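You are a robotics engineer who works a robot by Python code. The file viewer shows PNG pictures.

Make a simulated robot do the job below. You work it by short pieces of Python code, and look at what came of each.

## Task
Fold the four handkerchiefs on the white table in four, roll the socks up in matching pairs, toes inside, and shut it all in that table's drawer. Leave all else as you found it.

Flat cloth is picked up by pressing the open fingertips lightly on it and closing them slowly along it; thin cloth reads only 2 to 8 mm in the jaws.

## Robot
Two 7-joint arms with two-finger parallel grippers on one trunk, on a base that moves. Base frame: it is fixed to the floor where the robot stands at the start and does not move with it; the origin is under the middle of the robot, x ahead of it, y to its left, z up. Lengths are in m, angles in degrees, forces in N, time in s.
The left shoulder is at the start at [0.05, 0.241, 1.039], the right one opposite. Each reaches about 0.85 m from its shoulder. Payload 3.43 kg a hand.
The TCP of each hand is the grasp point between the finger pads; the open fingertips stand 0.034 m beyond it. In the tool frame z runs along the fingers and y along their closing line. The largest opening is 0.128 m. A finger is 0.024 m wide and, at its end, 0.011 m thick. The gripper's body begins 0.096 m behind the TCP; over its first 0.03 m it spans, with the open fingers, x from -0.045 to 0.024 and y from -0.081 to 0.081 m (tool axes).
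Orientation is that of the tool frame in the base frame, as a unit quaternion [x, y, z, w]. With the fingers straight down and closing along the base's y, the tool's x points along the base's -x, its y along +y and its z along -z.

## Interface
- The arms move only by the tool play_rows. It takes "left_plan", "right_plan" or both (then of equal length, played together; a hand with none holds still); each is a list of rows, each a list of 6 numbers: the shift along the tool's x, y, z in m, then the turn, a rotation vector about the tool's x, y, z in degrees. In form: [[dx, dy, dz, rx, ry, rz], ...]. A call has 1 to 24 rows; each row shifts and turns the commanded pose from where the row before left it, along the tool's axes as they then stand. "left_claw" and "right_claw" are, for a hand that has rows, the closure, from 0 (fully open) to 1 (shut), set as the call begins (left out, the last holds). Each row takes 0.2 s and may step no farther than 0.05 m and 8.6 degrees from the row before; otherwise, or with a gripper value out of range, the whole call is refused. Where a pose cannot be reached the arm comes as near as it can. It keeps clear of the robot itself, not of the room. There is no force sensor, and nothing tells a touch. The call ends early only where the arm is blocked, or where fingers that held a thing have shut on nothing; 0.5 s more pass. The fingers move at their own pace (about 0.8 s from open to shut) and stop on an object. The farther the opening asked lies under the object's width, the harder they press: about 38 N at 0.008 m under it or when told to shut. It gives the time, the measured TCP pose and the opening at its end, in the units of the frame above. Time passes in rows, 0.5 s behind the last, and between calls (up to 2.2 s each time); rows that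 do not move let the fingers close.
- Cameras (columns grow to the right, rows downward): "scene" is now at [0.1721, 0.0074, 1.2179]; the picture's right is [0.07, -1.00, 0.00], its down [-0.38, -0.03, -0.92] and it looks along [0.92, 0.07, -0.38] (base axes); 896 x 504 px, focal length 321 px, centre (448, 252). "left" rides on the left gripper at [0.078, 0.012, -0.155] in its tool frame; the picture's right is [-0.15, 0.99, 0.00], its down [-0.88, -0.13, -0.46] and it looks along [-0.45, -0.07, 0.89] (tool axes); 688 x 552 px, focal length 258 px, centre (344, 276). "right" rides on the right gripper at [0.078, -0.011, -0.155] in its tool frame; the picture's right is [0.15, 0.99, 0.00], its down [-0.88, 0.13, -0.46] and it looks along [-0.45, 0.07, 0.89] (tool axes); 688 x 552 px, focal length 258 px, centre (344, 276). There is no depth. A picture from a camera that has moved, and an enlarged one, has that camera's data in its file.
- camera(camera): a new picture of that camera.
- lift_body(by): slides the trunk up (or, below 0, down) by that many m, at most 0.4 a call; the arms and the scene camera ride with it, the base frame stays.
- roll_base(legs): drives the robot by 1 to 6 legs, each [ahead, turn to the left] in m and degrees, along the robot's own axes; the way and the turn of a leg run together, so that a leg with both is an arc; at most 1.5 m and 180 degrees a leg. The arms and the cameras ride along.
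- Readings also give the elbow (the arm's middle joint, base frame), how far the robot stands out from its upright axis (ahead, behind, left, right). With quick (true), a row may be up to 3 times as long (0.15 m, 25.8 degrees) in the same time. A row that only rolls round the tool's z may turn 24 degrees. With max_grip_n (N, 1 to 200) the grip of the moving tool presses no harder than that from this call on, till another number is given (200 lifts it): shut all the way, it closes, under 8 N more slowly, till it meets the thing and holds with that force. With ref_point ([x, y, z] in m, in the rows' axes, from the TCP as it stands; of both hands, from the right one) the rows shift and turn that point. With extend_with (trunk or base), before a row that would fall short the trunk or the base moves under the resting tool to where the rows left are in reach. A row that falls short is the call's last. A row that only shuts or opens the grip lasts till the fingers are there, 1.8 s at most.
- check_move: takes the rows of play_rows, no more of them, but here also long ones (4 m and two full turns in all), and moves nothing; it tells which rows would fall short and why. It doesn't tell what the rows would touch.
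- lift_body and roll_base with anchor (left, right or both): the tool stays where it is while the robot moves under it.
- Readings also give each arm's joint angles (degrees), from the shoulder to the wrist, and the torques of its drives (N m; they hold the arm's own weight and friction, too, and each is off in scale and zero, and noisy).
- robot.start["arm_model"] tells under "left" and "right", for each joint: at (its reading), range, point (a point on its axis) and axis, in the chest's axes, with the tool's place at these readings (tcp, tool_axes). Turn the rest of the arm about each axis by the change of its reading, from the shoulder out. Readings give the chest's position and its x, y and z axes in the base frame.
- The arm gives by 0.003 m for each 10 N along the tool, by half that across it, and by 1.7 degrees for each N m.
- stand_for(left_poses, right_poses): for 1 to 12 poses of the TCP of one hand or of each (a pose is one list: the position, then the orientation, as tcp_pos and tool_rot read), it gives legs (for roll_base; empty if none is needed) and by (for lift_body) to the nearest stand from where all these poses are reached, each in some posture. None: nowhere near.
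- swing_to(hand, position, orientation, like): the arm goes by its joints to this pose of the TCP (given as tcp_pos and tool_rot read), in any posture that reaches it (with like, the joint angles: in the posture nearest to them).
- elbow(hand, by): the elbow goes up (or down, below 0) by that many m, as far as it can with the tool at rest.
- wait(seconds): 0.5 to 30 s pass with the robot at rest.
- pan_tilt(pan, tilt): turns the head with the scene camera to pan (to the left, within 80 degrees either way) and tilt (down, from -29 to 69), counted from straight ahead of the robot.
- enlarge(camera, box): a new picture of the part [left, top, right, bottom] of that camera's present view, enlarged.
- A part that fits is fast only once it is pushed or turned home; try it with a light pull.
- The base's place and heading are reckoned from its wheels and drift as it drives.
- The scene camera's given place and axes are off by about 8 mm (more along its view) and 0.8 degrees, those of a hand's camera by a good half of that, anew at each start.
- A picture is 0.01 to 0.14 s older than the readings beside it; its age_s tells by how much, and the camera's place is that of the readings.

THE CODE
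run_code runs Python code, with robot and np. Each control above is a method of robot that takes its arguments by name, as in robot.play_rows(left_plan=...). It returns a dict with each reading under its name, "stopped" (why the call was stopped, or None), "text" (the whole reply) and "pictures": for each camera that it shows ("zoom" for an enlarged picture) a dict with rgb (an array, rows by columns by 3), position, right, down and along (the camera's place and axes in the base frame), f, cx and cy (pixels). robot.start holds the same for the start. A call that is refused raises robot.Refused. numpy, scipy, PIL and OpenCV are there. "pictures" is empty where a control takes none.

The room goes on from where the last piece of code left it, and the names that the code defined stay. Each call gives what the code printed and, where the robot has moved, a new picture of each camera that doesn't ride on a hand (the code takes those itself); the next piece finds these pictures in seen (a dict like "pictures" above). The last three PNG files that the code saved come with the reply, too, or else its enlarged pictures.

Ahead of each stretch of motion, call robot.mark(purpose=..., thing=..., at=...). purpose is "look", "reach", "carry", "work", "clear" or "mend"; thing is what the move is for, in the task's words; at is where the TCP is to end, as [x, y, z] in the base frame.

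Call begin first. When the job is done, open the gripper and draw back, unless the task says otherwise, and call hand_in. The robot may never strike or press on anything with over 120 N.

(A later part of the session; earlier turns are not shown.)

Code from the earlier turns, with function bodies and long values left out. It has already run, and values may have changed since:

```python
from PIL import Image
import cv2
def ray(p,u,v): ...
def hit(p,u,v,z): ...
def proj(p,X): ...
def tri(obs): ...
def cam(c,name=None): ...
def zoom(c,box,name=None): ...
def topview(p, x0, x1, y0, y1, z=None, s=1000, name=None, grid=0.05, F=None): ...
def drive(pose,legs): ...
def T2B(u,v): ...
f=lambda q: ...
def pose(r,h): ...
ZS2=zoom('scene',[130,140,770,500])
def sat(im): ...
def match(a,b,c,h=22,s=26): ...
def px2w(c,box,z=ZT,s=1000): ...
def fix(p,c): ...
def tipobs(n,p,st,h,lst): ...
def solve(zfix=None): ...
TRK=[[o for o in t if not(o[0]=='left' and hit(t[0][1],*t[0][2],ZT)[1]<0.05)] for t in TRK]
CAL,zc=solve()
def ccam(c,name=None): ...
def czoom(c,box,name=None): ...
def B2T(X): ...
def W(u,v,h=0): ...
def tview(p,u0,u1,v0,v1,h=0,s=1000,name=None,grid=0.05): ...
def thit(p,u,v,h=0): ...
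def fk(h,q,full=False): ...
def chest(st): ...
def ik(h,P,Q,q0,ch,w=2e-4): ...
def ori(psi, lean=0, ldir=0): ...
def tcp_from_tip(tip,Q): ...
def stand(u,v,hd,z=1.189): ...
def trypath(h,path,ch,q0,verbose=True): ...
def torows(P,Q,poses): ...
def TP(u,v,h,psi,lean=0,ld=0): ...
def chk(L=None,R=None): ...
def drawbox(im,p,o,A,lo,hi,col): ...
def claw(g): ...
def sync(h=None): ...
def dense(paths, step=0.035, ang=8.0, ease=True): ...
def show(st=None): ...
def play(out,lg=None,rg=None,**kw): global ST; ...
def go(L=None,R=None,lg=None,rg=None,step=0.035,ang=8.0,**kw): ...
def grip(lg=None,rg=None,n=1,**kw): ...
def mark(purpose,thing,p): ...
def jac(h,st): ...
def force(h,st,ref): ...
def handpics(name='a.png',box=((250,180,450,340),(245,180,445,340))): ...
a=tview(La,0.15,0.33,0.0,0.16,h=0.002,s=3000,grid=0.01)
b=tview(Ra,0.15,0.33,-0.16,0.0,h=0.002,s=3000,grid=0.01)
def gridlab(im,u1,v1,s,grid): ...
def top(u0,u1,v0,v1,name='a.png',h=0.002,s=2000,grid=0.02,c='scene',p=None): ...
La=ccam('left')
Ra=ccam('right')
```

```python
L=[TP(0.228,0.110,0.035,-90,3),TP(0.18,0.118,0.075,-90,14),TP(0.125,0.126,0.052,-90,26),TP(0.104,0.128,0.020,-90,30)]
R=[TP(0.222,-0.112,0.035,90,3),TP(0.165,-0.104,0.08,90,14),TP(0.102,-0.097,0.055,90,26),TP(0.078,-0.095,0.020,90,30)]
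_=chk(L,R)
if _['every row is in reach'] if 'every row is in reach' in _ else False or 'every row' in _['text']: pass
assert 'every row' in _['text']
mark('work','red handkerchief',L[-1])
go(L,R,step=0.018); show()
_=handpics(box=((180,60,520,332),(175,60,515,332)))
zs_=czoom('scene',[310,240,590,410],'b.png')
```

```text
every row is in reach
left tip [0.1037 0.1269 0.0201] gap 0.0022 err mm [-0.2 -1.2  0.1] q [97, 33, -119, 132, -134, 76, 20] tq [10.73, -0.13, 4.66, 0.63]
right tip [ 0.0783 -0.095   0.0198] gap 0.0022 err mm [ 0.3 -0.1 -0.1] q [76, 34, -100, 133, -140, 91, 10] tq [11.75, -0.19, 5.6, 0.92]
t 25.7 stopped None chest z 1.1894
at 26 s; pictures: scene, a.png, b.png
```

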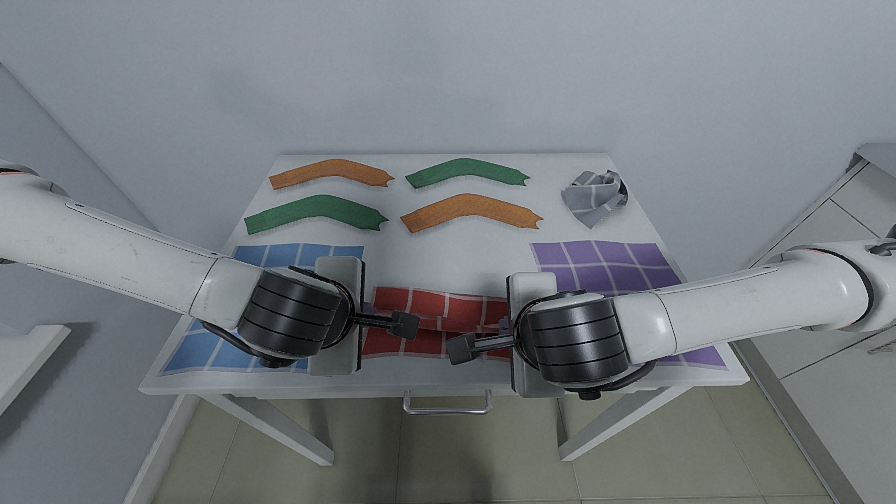

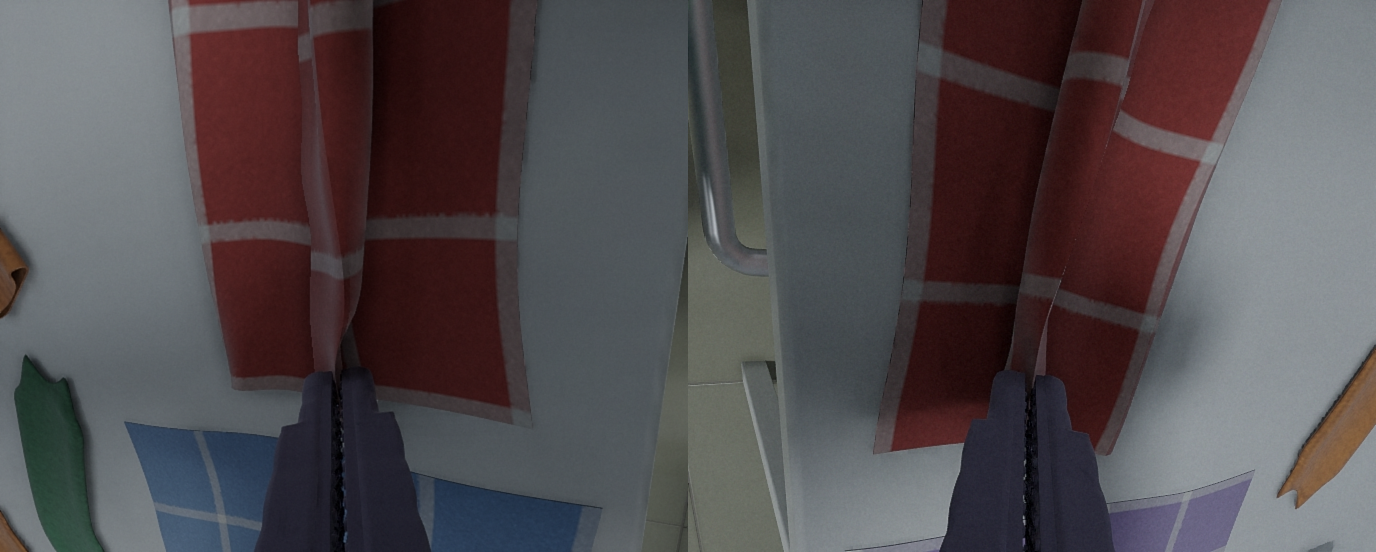

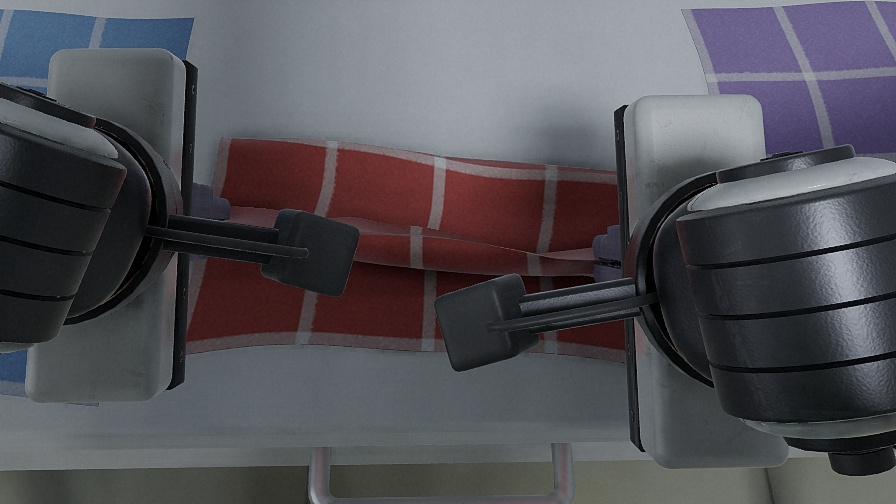

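```python
La=ccam('left');Ra=ccam('right')
Image.fromarray(np.hstack([top(0,0.22,0,0.17,None,p=La),top(0,0.22,-0.17,0,None,p=Ra)])).save('c.png')
L=[TP(0.103,0.128,0.021,-90,30)];R=[TP(0.077,-0.095,0.021,90,30)]
mark('clear','red handkerchief',TP(0.07,0.128,0.09,-90,30))
go(L,R,lg=0.04,rg=0.04,max_grip_n=200); show()
_=handpics(box=((180,60,520,332),(175,60,515,332)))
```

```text
left tip [0.1039 0.1278 0.0212] gap 0.04 err mm [ 0.9 -0.2  0.2] q [97, 34, -119, 132, -133, 76, 20] tq [10.67, -0.72, 4.62, 0.77]
right tip [ 0.0777 -0.0952  0.021 ] gap 0.0403 err mm [ 0.7 -0.2  0.1] q [76, 34, -99, 133, -139, 91, 10] tq [11.56, -0.32, 5.07, 1.3]
t 26.6 stopped None chest z 1.1894
at 27 s; pictures: scene, c.png, a.png
```

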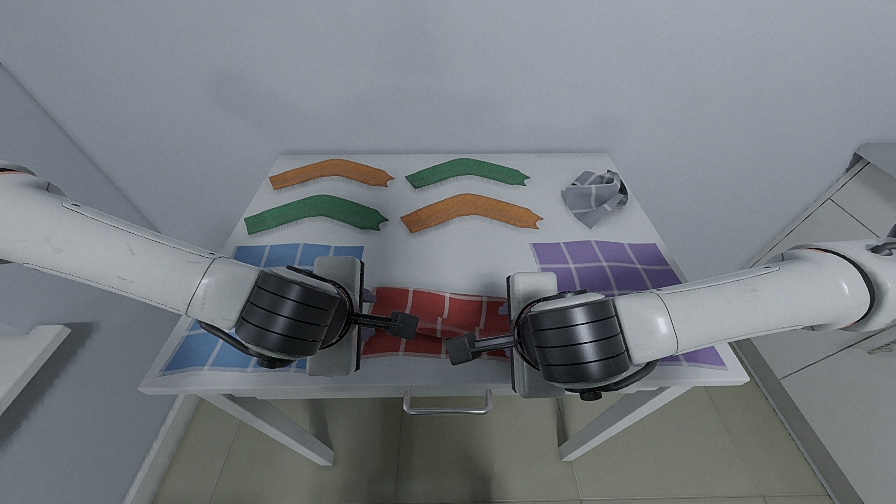

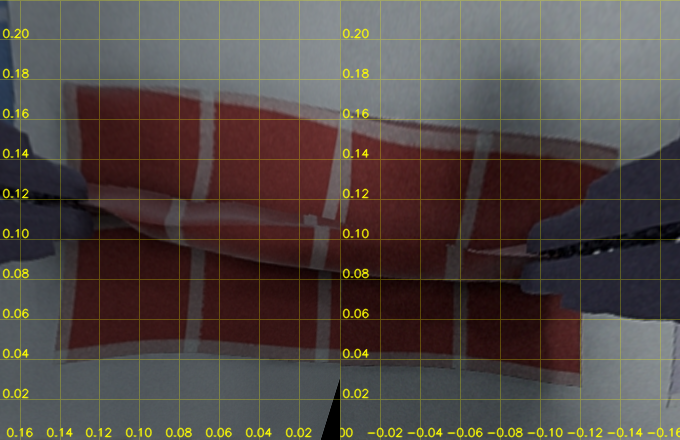

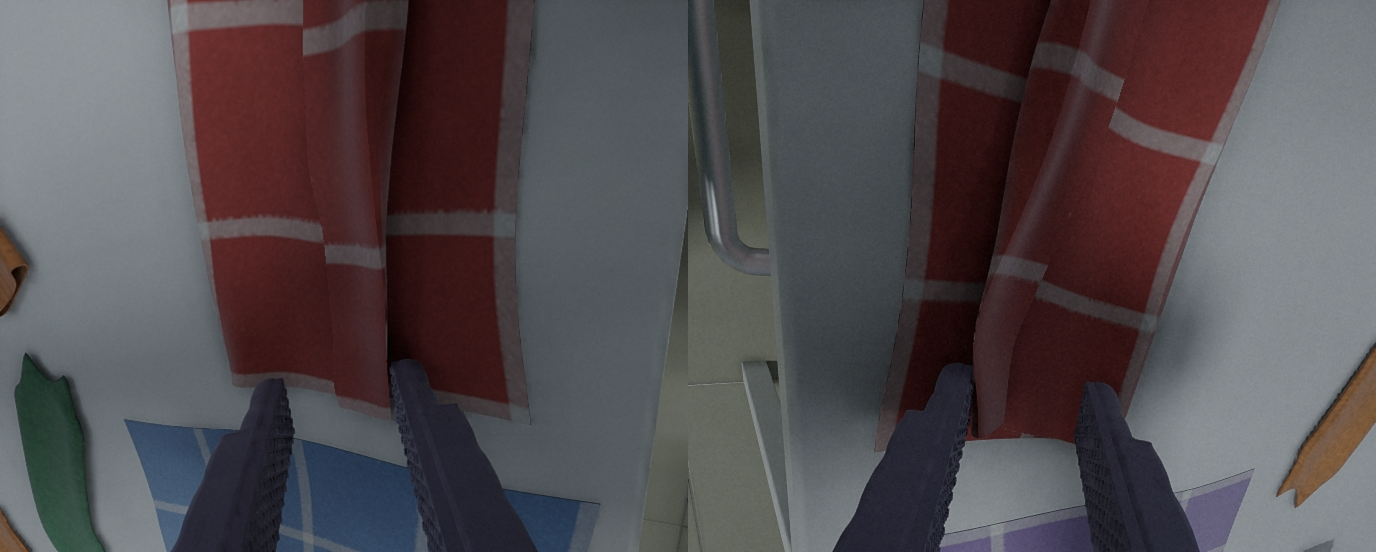

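```python
L=[TP(0.07,0.128,0.021,-90,18),TP(0.035,0.128,0.025,-90,8),TP(0.02,0.135,0.06,-90,0)]
R=[TP(0.045,-0.095,0.021,90,18),TP(0.01,-0.095,0.025,90,8),TP(0.005,-0.11,0.06,90,0)]
mark('clear','red handkerchief',L[-1])
go(L,R,step=0.015); show()
_=handpics(box=((140,0,540,320),(140,0,540,320)))
zs_=czoom('scene',[310,240,590,410],'b.png')
```

```text
left tip [0.0201 0.134  0.0597] gap 0.04 err mm [ 0.2 -1.1 -0.3] q [104, 38, -109, 126, -87, 75, -4] tq [10.35, -1.11, 4.99, -0.5]
right tip [ 0.0056 -0.1107  0.0593] gap 0.0403 err mm [ 0.5 -0.8 -0.7] q [82, 37, -86, 126, -96, 92, -3] tq [12.81, -0.86, 5.32, 0.17]
t 28.6 stopped None chest z 1.1901
at 29 s; pictures: scene, a.png, b.png
```

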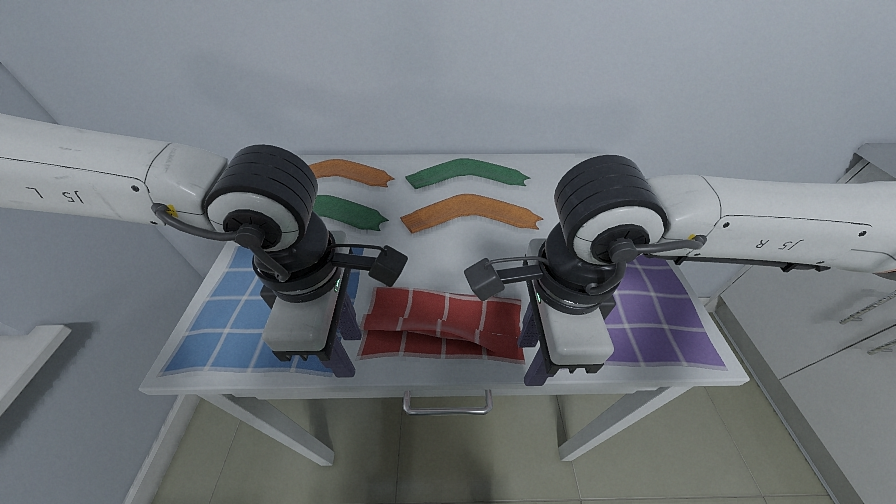

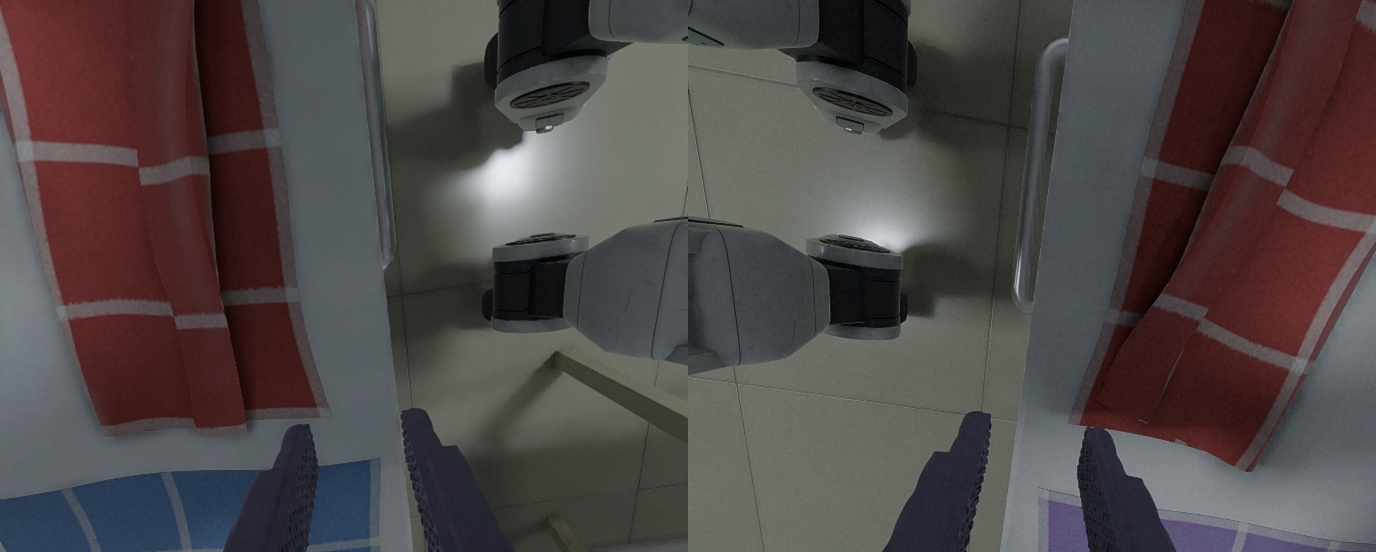

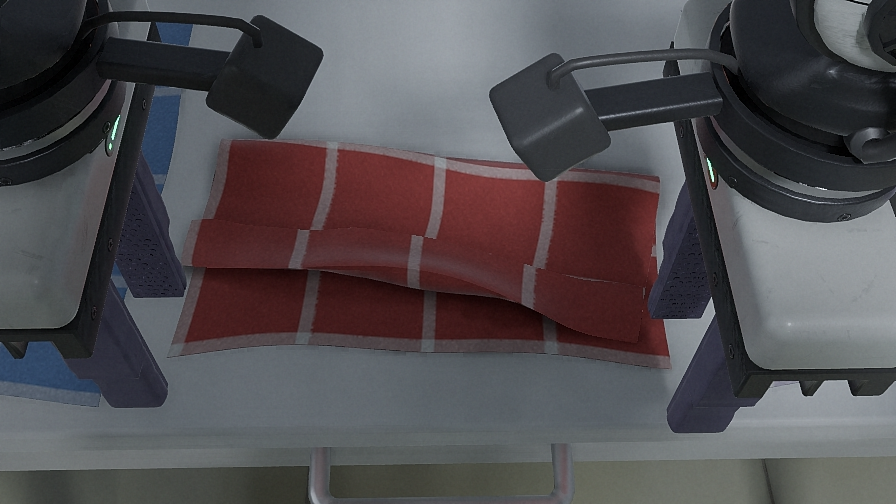

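```python
zl,zr=_
print('lip edge @stripe1',[ (B2T(x[0]),x[1]) for x in [tri([(zl,176,323),(zs_,303,230)])]])
print('lip front @stripe1',[ (B2T(x[0]),x[1]) for x in [tri([(zl,226,321),(zs_,295,268)])]])
print('lip edge mid',[ (B2T(x[0]),x[1]) for x in [tri([(zl,140,177),(zs_,418,236),(zr,1289-688,178)])]])
print('lip front mid',[ (B2T(x[0]),x[1]) for x in [tri([(zl,208,166),(zs_,413,285),(zr,1227-688,155)])]])
print('lip edge s3',[ (B2T(x[0]),x[1]) for x in [tri([(zs_,530,265),(zr,1204-688,315)])]])
print('lip corner L',[ (B2T(x[0]),x[1]) for x in [tri([(zs_,192,220),(zl,199,436)])]])
print('lip corner Lf',[ (B2T(x[0]),x[1]) for x in [tri([(zs_,180,266),(zl,247,433)])]])
print('crease corner L',[ (B2T(x[0]),x[1]) for x in [tri([(zs_,222,139),(zl,103,433)])]])
print('near corner L',[ (B2T(x[0]),x[1]) for x in [tri([(zs_,168,357),(zl,329,416)])]])
print('near corner R',[ (B2T(x[0]),x[1]) for x in [tri([(zs_,671,369),(zr,1068-688,424)])]])
print('lip corner R',[ (B2T(x[0]),x[1]) for x in [tri([(zs_,644,286),(zr,1143-688,423)])]])
a=czoom('left',[170,60,370,270]);b=czoom('right',[330,60,540,290])
Image.fromarray(np.hstack([a['rgb'],b['rgb']])).save('a.png')
_=top(0,0.2,-0.17,0.17,'b.png',h=0.008,s=2600)
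```

```text
lip edge @stripe1 [(array([ 0.1104,  0.0781, -0.0006]), [array([-1.7, -2.5]), array([-2.4,  0.8])])]
lip front @stripe1 [(array([0.08  , 0.0792, 0.012 ]), [array([-1.8, -3.8]), array([-3.6,  0.7])])]
lip edge mid [(array([ 0.1093,  0.0119, -0.0092]), [array([-2.6, -1.9]), array([-1.1,  2.5]), array([ 1.3, -0.5])])]
lip front mid [(array([0.0732, 0.0143, 0.0018]), [array([-3.4, -2.4]), array([-0.8,  2.5]), array([ 0.6, -1.7])])]
lip edge s3 [(array([ 0.0823, -0.0511,  0.0079]), [array([1.8, 0.4]), array([ 1.1, -2. ])])]
lip corner L [(array([0.112 , 0.1388, 0.011 ]), [array([-1.7, -1. ]), array([ 0.4, -1.9])])]
lip corner Lf [(array([0.0854, 0.142 , 0.0077]), [array([-2.2, -1.1]), array([ 0.3, -2.3])])]
crease corner L [(array([0.1538, 0.1239, 0.0294]), [array([-0.5, -0.5]), array([ 0.4, -0.7])])]
near corner L [(array([ 0.0379,  0.1421, -0.0013]), [array([-2.2, -0.7]), array([ 0.1, -2. ])])]
near corner R [(array([ 0.0252, -0.1186,  0.0054]), [array([ 1.7, -1. ]), array([-0.4, -1.8])])]
lip corner R [(array([ 0.0617, -0.1068,  0.0231]), [array([ 0.2, -0.1]), array([-0.1, -0.2])])]
at 29 s; pictures: a.png, b.png
```

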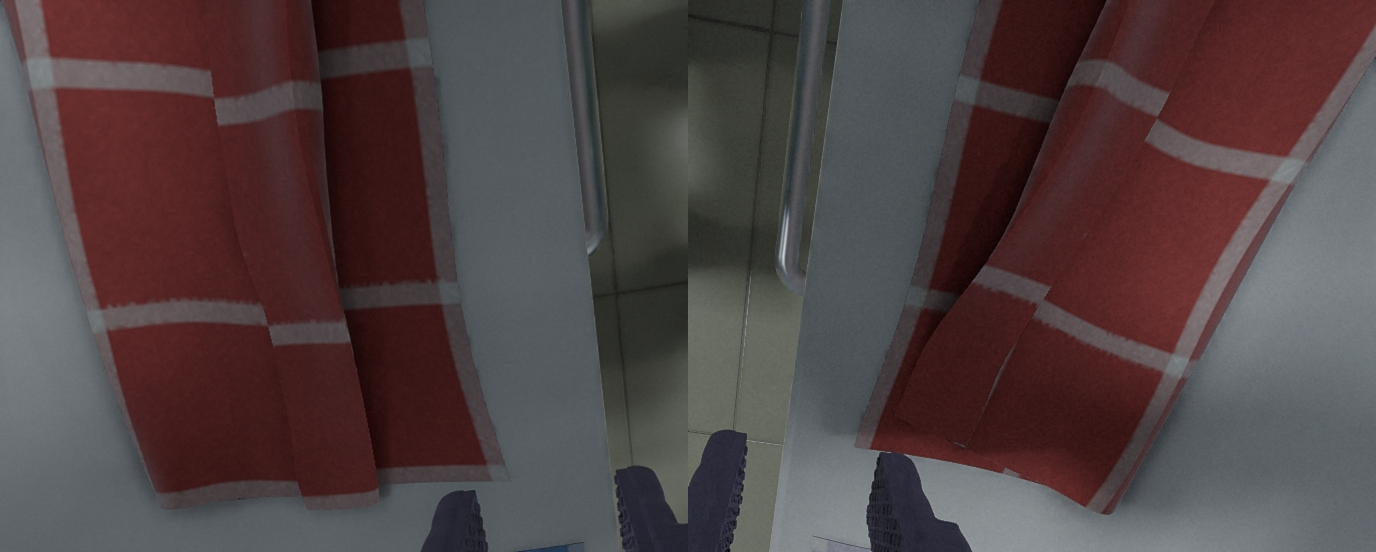

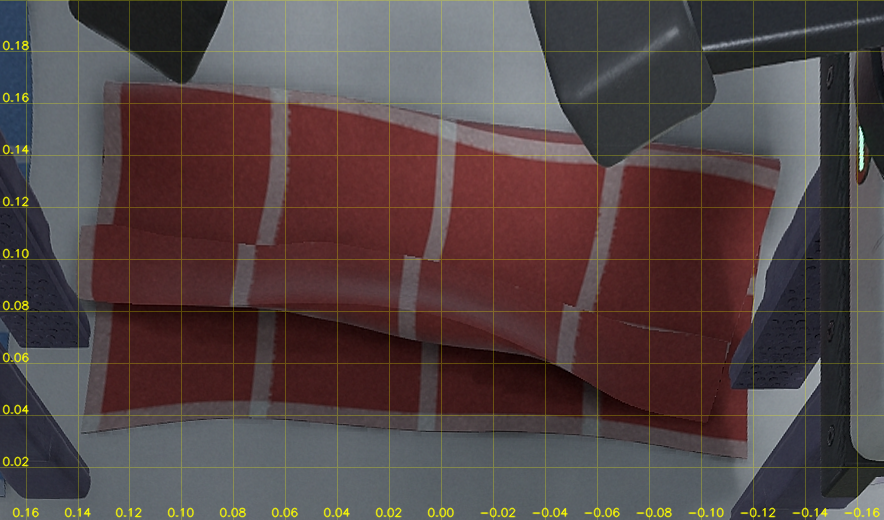

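```python
import matplotlib
```

```text
Traceback (most recent call last):
  File "code28", line 2, in <module>
    import matplotlib
ModuleNotFoundError: No module named 'matplotlib'
at 29 s; pictures: none, as the robot has not moved
```

```python
a=czoom('left',[150,0,310,128],'a.png')
b=czoom('scene',[555,160,640,235],'b.png')
c=czoom('scene',[355,280,535,370],'c.png')
```

```text
at 29 s; pictures: a.png, b.png, c.png
```

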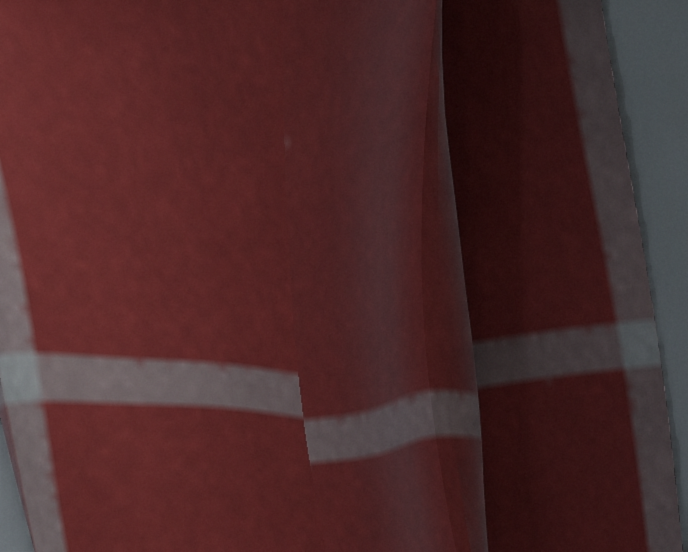

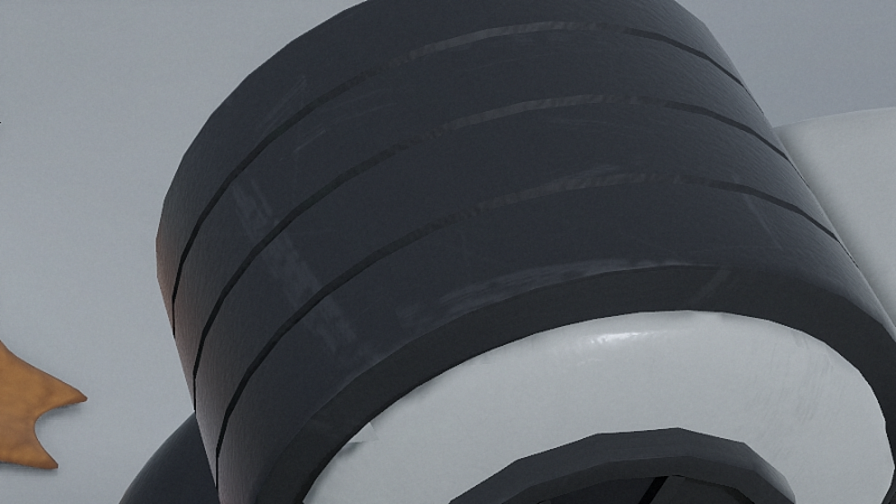

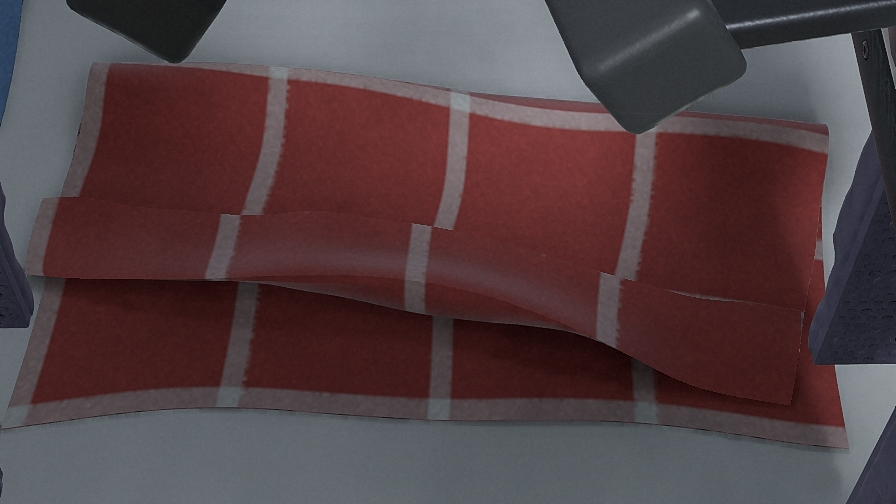

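```python
zl=czoom('left',[130,0,330,160]);zr=czoom('right',[380,0,580,160])
bx=(0.02,0.18,-0.03,0.04);s=4000
A1=tview(zl,*bx,h=0.002,s=s,grid=0);A2=tview(zr,*bx,h=0.002,s=s,grid=0);A3=tview(c,*bx,h=0.002,s=s,grid=0)
Image.fromarray(np.hstack([gridlab((x*1.5).clip(0,255).astype('u1'),bx[1],bx[3],s,0.01) for x in(A1,A2,A3)])).save('a.png')
print(B2T(zl['position']),B2T(zr['position']),B2T(c['position']))
```

```text
[0.012  0.0567 0.2468] [-0.0054 -0.0343  0.2402] [-0.1673  0.0035  0.4799]
at 29 s; pictures: a.png
```

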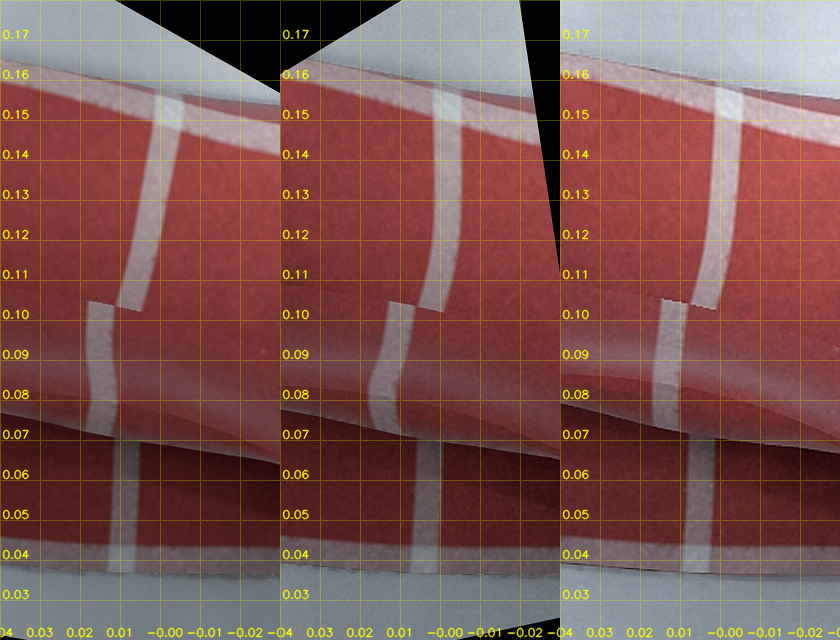

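```python
def addtracks(pts,views,h=0.001,half=0.014,srch=0.012,s=2000,thr=0.85):
    for c in pts:
        m_=half+srch+0.002; bx=(c[0]-m_,c[0]+m_,c[1]-m_,c[1]+m_); n0=int(m_*s)
        ims=[]
        for n,p in views:
            im=tview(fix(p,CAL[n]),*bx,h=h,s=s,grid=0); k=int(half*s)
            ok=im[n0-k:n0+k,n0-k:n0+k].max(2).min()>0
            ims.append(sat(im) if ok else None)
        if ims[0] is None: continue
        obs=[]
        for (n,p),im in zip(views,ims):
            if im is None: continue
            m,q=match(ims[0],im,(n0,n0),h=int(half*s),s=int(srch*s))
            if q>thr:
                X=W(bx[1]-(m[1]+.5)/s,bx[3]-(m[0]+.5)/s,h); obs.append((n,p,proj(fix(p,CAL[n]),X)))
        print(c,[o[0] for o in obs])
        if len(obs)>1: TRK.append(obs)
sN=zoom('scene',[310,240,590,410]); lN=zoom('left',[100,0,540,352]); rN=zoom('right',[150,0,590,352])
addtracks([(0.042,0.074),(0.040,0.006),(0.037,-0.057),(0.03,-0.114),(0.042,0.136)],[('scene',sN),('left',lN),('right',rN)])
addtracks([(0.082,0.171),(0.147,0.163),(0.017,0.171),(0.021,-0.167),(0.087,-0.172),(0.153,-0.172),(0.086,0.231),(0.088,-0.235)],[('scene',ZS2),('left',lN),('right',rN)])
CAL0=CAL
CAL,zc=solve()
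for t in TRK[25:]:
    H=np.array([hit(fix(p,CAL[n]),*uv,zc)[:2] for n,p,uv in t]); print([n[0] for n,_,_ in t],H[0],np.round((H-H.mean(0))*1000,1).tolist())
```

```text
(0.042, 0.074) ['scene', 'left']
(0.04, 0.006) ['scene', 'left', 'right']
(0.037, -0.057) ['scene', 'right']
(0.03, -0.114) ['scene', 'right']
(0.042, 0.136) ['scene', 'left']
(0.082, 0.171) ['scene']
(0.147, 0.163) ['scene', 'left']
(0.017, 0.171) ['scene', 'left']
(0.021, -0.167) ['scene', 'right']
(0.087, -0.172) ['scene']
(0.153, -0.172) ['scene', 'right']
(0.086, 0.231) ['scene']
(0.088, -0.235) ['scene']
z 0.8392399919880923 +- 0.0009312328011457136 rms 0.5676314289956057
scene [3.7384 1.3532 6.166 ] [-0.5931 -0.3297 -0.7019]
left [-3.2238 -1.7773 -0.1601] [-0.1202 -0.1168 -0.1722]
right [ 1.2298 -4.2346  5.4271] [-0.3495  0.243  -0.0849]
['s', 'l'] [0.8421 0.2735] [[-0.1, -0.5], [0.1, 0.5]]
['s', 'l', 'r'] [0.8453 0.2052] [[-0.2, -0.2], [0.0, 0.8], [0.2, -0.6]]
['s', 'r'] [0.8472 0.142 ] [[-0.1, 0.2], [0.1, -0.2]]
['s', 'r'] [0.8445 0.0844] [[-0.2, 0.2], [0.2, -0.2]]
['s', 'l'] [0.8373 0.3355] [[-0.2, -0.4], [0.2, 0.4]]
['s', 'l'] [0.9402 0.3705] [[-0.3, -0.6], [0.3, 0.6]]
['s', 'l'] [0.8097 0.3686] [[-0.1, -0.6], [0.1, 0.6]]
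['s', 'r'] [0.8396 0.0306] [[-0.3, 0.4], [0.3, -0.4]]
['s', 'r'] [0.9719 0.0358] [[-0.5, 0.4], [0.5, -0.4]]
at 29 s; pictures: 105_zoom.png, 106_zoom.png, 107_zoom.png
```

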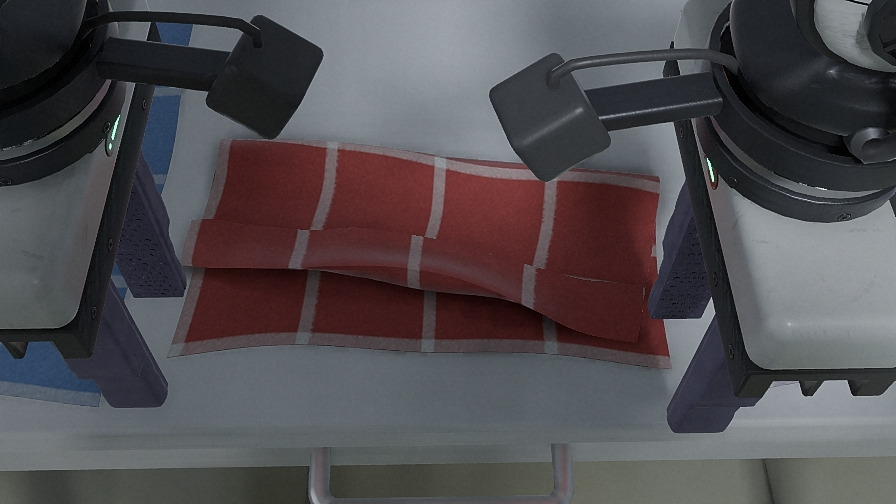

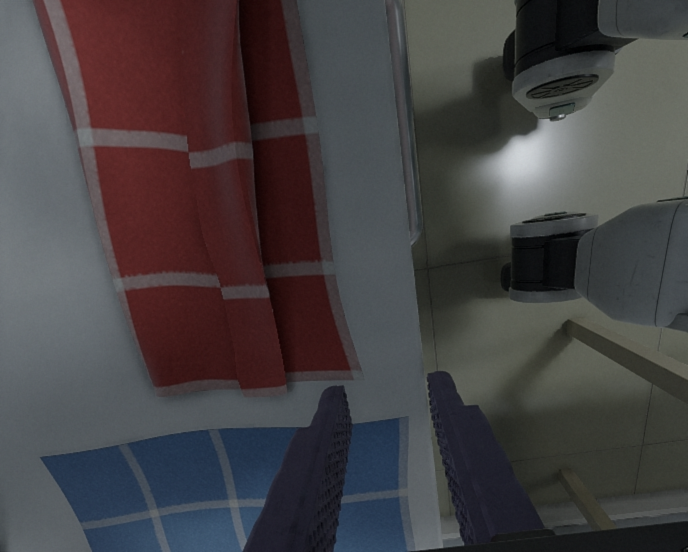

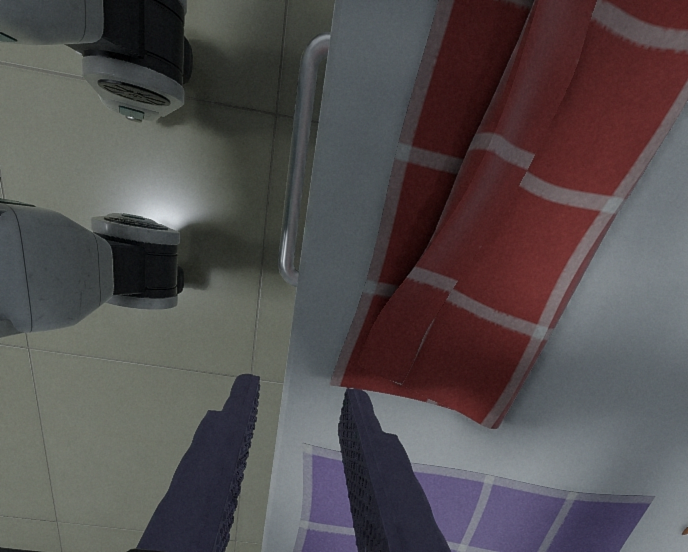

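```python
L=[TP(0.08,0.12,0.055,-90,0),TP(0.126,0.112,0.035,-90,3),TP(0.128,0.112,0.012,-90,3),TP(0.128,0.112,0.0035,-90,3)]
R=[TP(0.05,-0.105,0.06,90,0),TP(0.088,-0.103,0.04,90,3),TP(0.09,-0.103,0.012,90,3),TP(0.09,-0.103,0.0035,90,3)]
mark('mend','red handkerchief',L[-1])
go(L,R,lg=0.0,rg=0.0,step=[0.03,0.025,0.012,0.005]); show()
_=handpics(box=((180,60,520,332),(175,60,515,332)))
_=top(0,0.2,-0.17,0.17,'b.png',h=0.005,s=2600)
```

```text
left tip [0.129  0.1116 0.0046] gap 0.0 err mm [ 1.  -0.4  1.1] q [96, 28, -112, 101, -91, 70, -16] tq [12.11, -0.13, 5.13, -0.1]
right tip [ 0.0914 -0.1032  0.0041] gap 0.0 err mm [ 1.5 -0.1  0.6] q [78, 32, -90, 108, -105, 86, -15] tq [12.81, -0.5, 5.41, 0.19]
t 30.8 stopped None chest z 1.1891
at 31 s; pictures: scene, a.png, b.png
```

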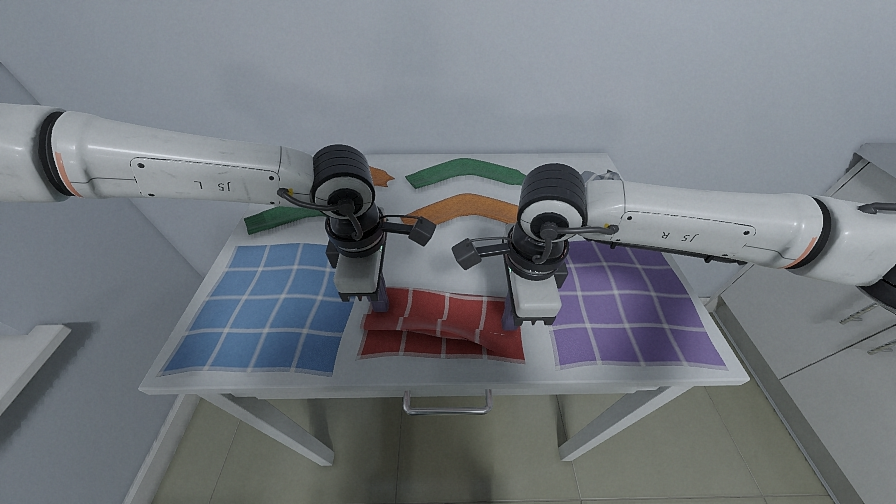

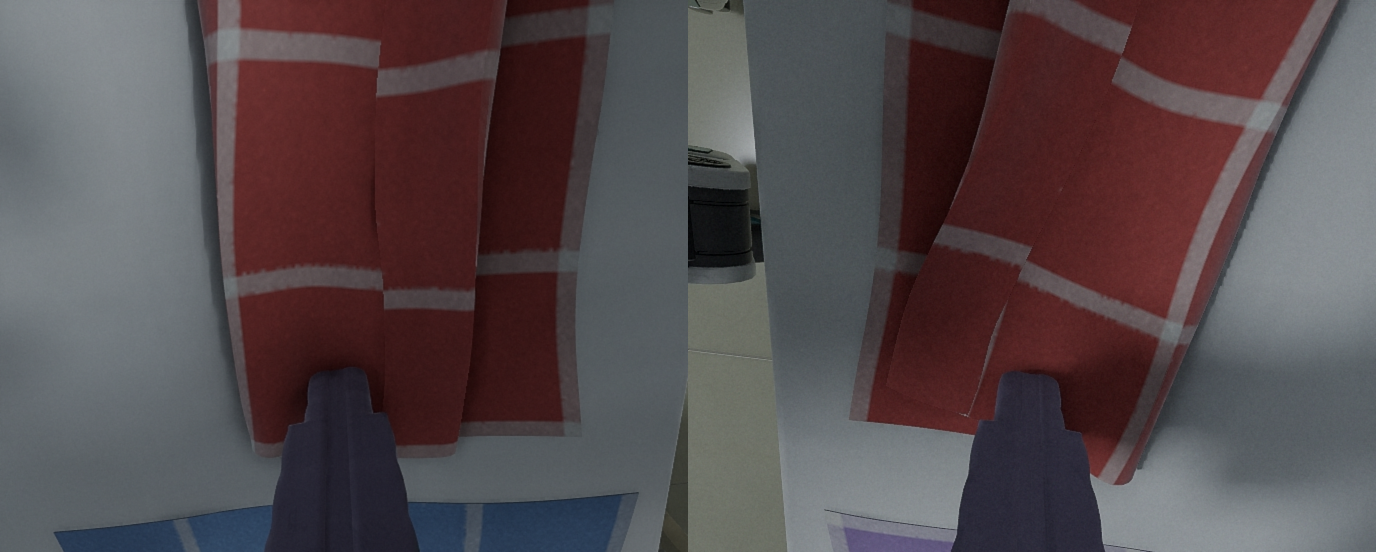

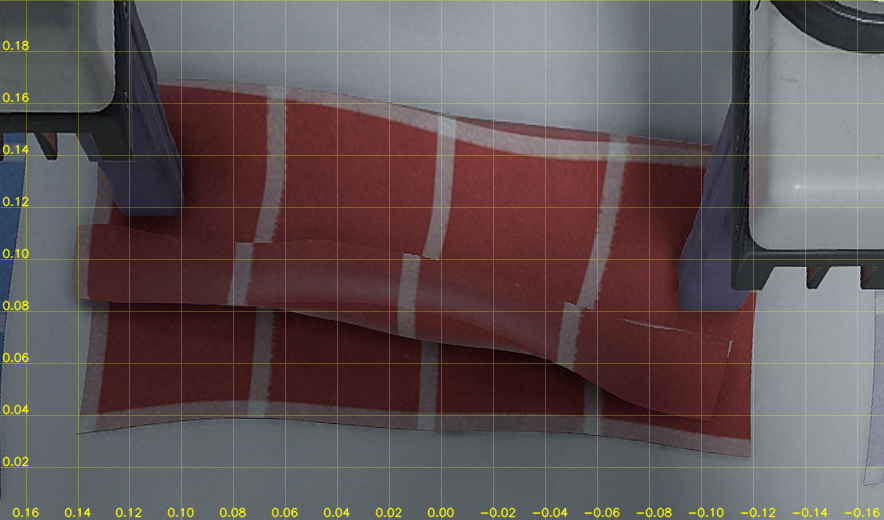

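```python
mark('mend','red handkerchief',TP(0.0905,0.112,0.004,-90,-1.5))
out={'left':[TP(0.128-0.008*i,0.112,0.0025+0.0002*i,-90,3-2.25*min(i,2)) for i in (1,2)],'right':[TP(0.09,-0.103,0.0025,90,3-2.25*i) for i in(1,2)]}
play(out,lg=0.032); show()
z1=czoom('left',(200,120,520,376))
out={'left':[TP(0.112-0.0075*i,0.112,0.0029+0.0002*i,-90,-1.5) for i in (1,2,3)]}
play(out,lg=0.077); show()
z2=czoom('left',(200,120,520,376))
Image.fromarray(np.hstack([z1['rgb'],z2['rgb']])).save('a.png')
_=top(0,0.2,-0.17,0.17,'b.png',h=0.005,s=2600)
```

```text
left tip [0.1126 0.1109 0.0046] gap 0.0319 err mm [ 0.6 -1.   1.7] q [96, 28, -111, 100, -87, 72, -18] tq [11.66, -0.23, 4.23, 0.06]
right tip [ 0.0913 -0.1032  0.0039] gap 0.0 err mm [ 1.2 -0.1  1.4] q [78, 31, -89, 104, -100, 88, -19] tq [13.11, -0.41, 5.38, 0.94]
t 31.7 stopped None chest z 1.189
left tip [0.0914 0.111  0.0048] gap 0.0773 err mm [ 1.6 -0.9  1.3] q [96, 30, -111, 106, -89, 71, -14] tq [10.69, -0.46, 4.48, 0.32]
right tip [ 0.0912 -0.1032  0.0038] gap 0.0 err mm [ 1.1 -0.1  1.3] q [78, 31, -89, 104, -100, 88, -19] tq [12.67, -0.31, 5.09, 0.18]
t 32.8 stopped None chest z 1.189
at 33 s; pictures: scene, a.png, b.png
```

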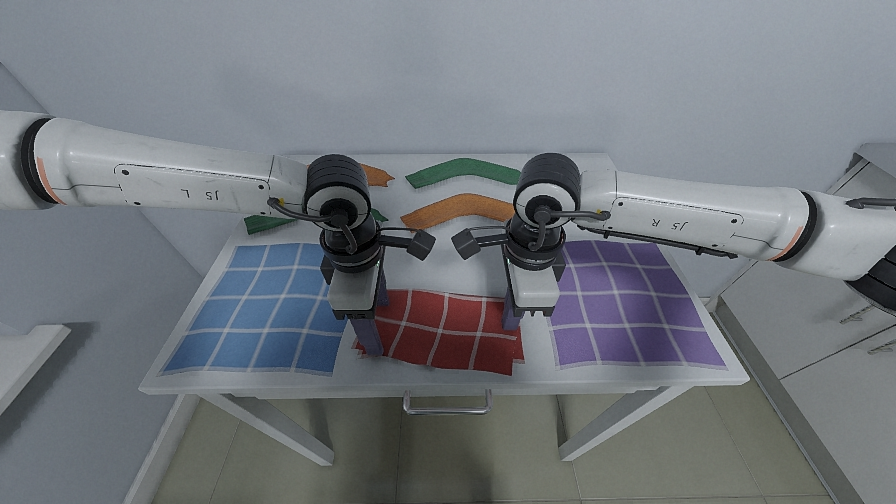

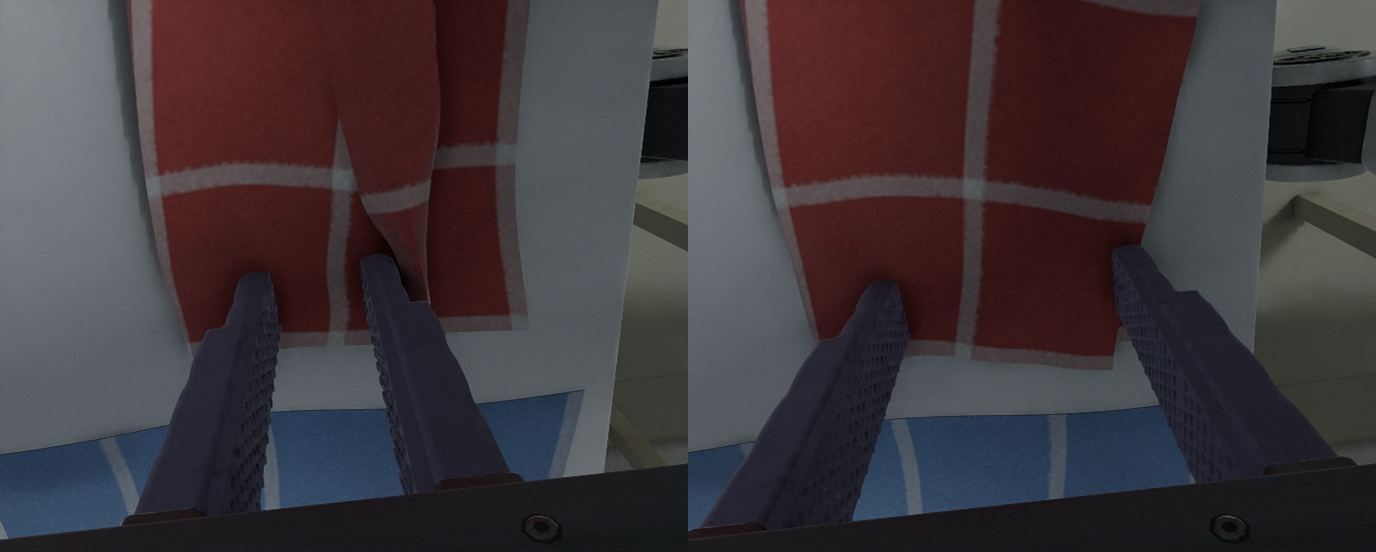

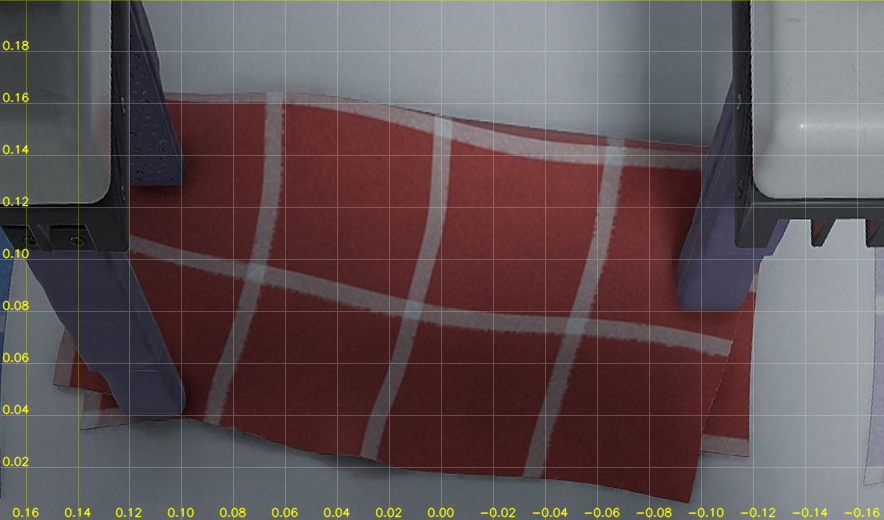

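```python
mark('work','red handkerchief',TP(0.076,0.105,0.004,-90,-1.5))
go([TP(0.076,0.105,0.0038,-84,-1.5)],[TP(0.104,-0.111,0.003,90,-1.5)],step=0.005); show()
_=top(0,0.2,-0.17,0.17,'b.png',h=0.003,s=2600)
_=handpics(box=((160,60,540,364),(150,60,530,364)))
```

```text
left tip [0.0773 0.1047 0.0051] gap 0.0773 err mm [ 1.1 -0.2  1.3] q [96, 29, -111, 108, -89, 71, -5] tq [10.82, -0.87, 4.63, 0.29]
right tip [ 0.1041 -0.1107  0.0039] gap 0.0 err mm [0.1 0.1 0.9] q [78, 32, -89, 101, -100, 87, -22] tq [13.73, 0.51, 4.81, 0.14]
t 33.9 stopped None chest z 1.189
at 34 s; pictures: scene, b.png, a.png
```

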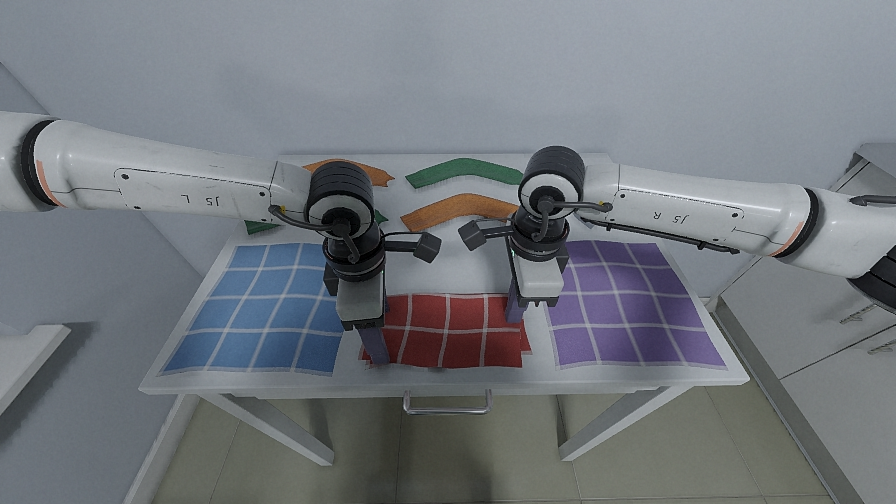

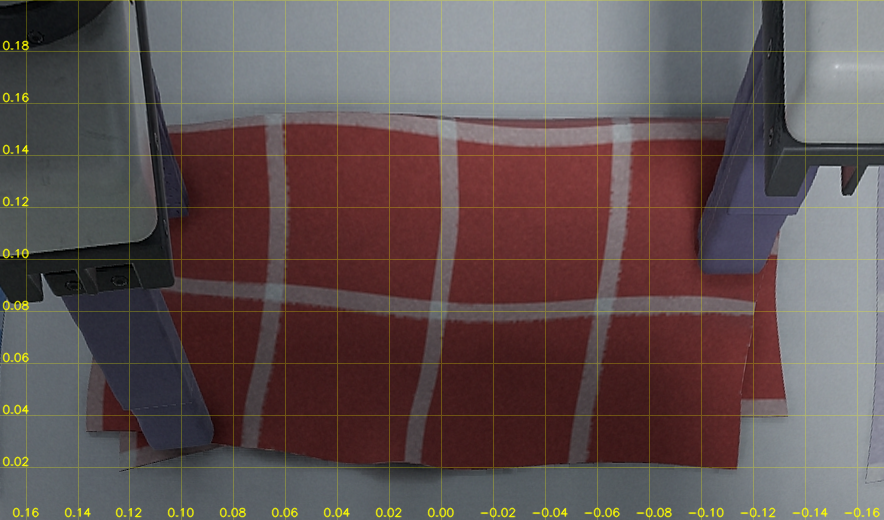

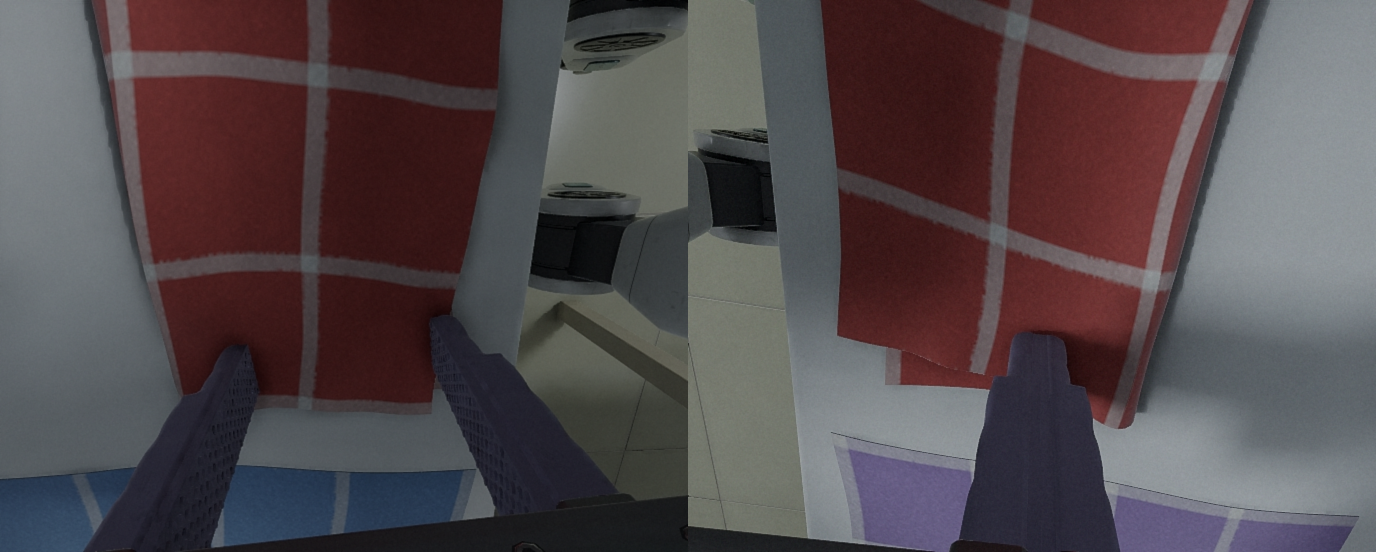

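```python
L=[TP(0.078,0.10,0.035,-80,0),TP(0.088,0.03,0.05,-30),TP(0.09,0.002,0.03,0),TP(0.09,0.002,0.014,0)]
R=[TP(0.104,-0.125,0.04,90,0),TP(0.12,-0.22,0.08,90),TP(0.13,-0.28,0.10,90),TP(0.13,-0.29,0.10,90)]
mark('reach','red handkerchief',L[-1])
go(L,R,lg=0.072,step=[0.02,0.035,0.025,0.012]); show()
La=ccam('left','l.png')
Image.fromarray(np.vstack([top(0,0.18,-0.17,0.17,None,h=0.003,s=2600),top(0,0.18,-0.17,0.17,None,h=0.003,s=2600,p=La)])).save('a.png')
```

```text
left tip [0.0904 0.0011 0.0136] gap 0.0714 err mm [ 0.5 -1.  -0.4] q [96, 10, -110, 94, -85, 71, 83] tq [13.5, 0.41, 5.69, -0.3]
right tip [ 0.1309 -0.2906  0.0994] gap 0.0 err mm [ 1.  -0.6 -0.6] q [86, 56, -82, 101, -91, 95, -47] tq [12.97, -0.07, 6.6, 0.06]
t 37.2 stopped None chest z 1.1915
at 37 s; pictures: scene, l.png, a.png
```

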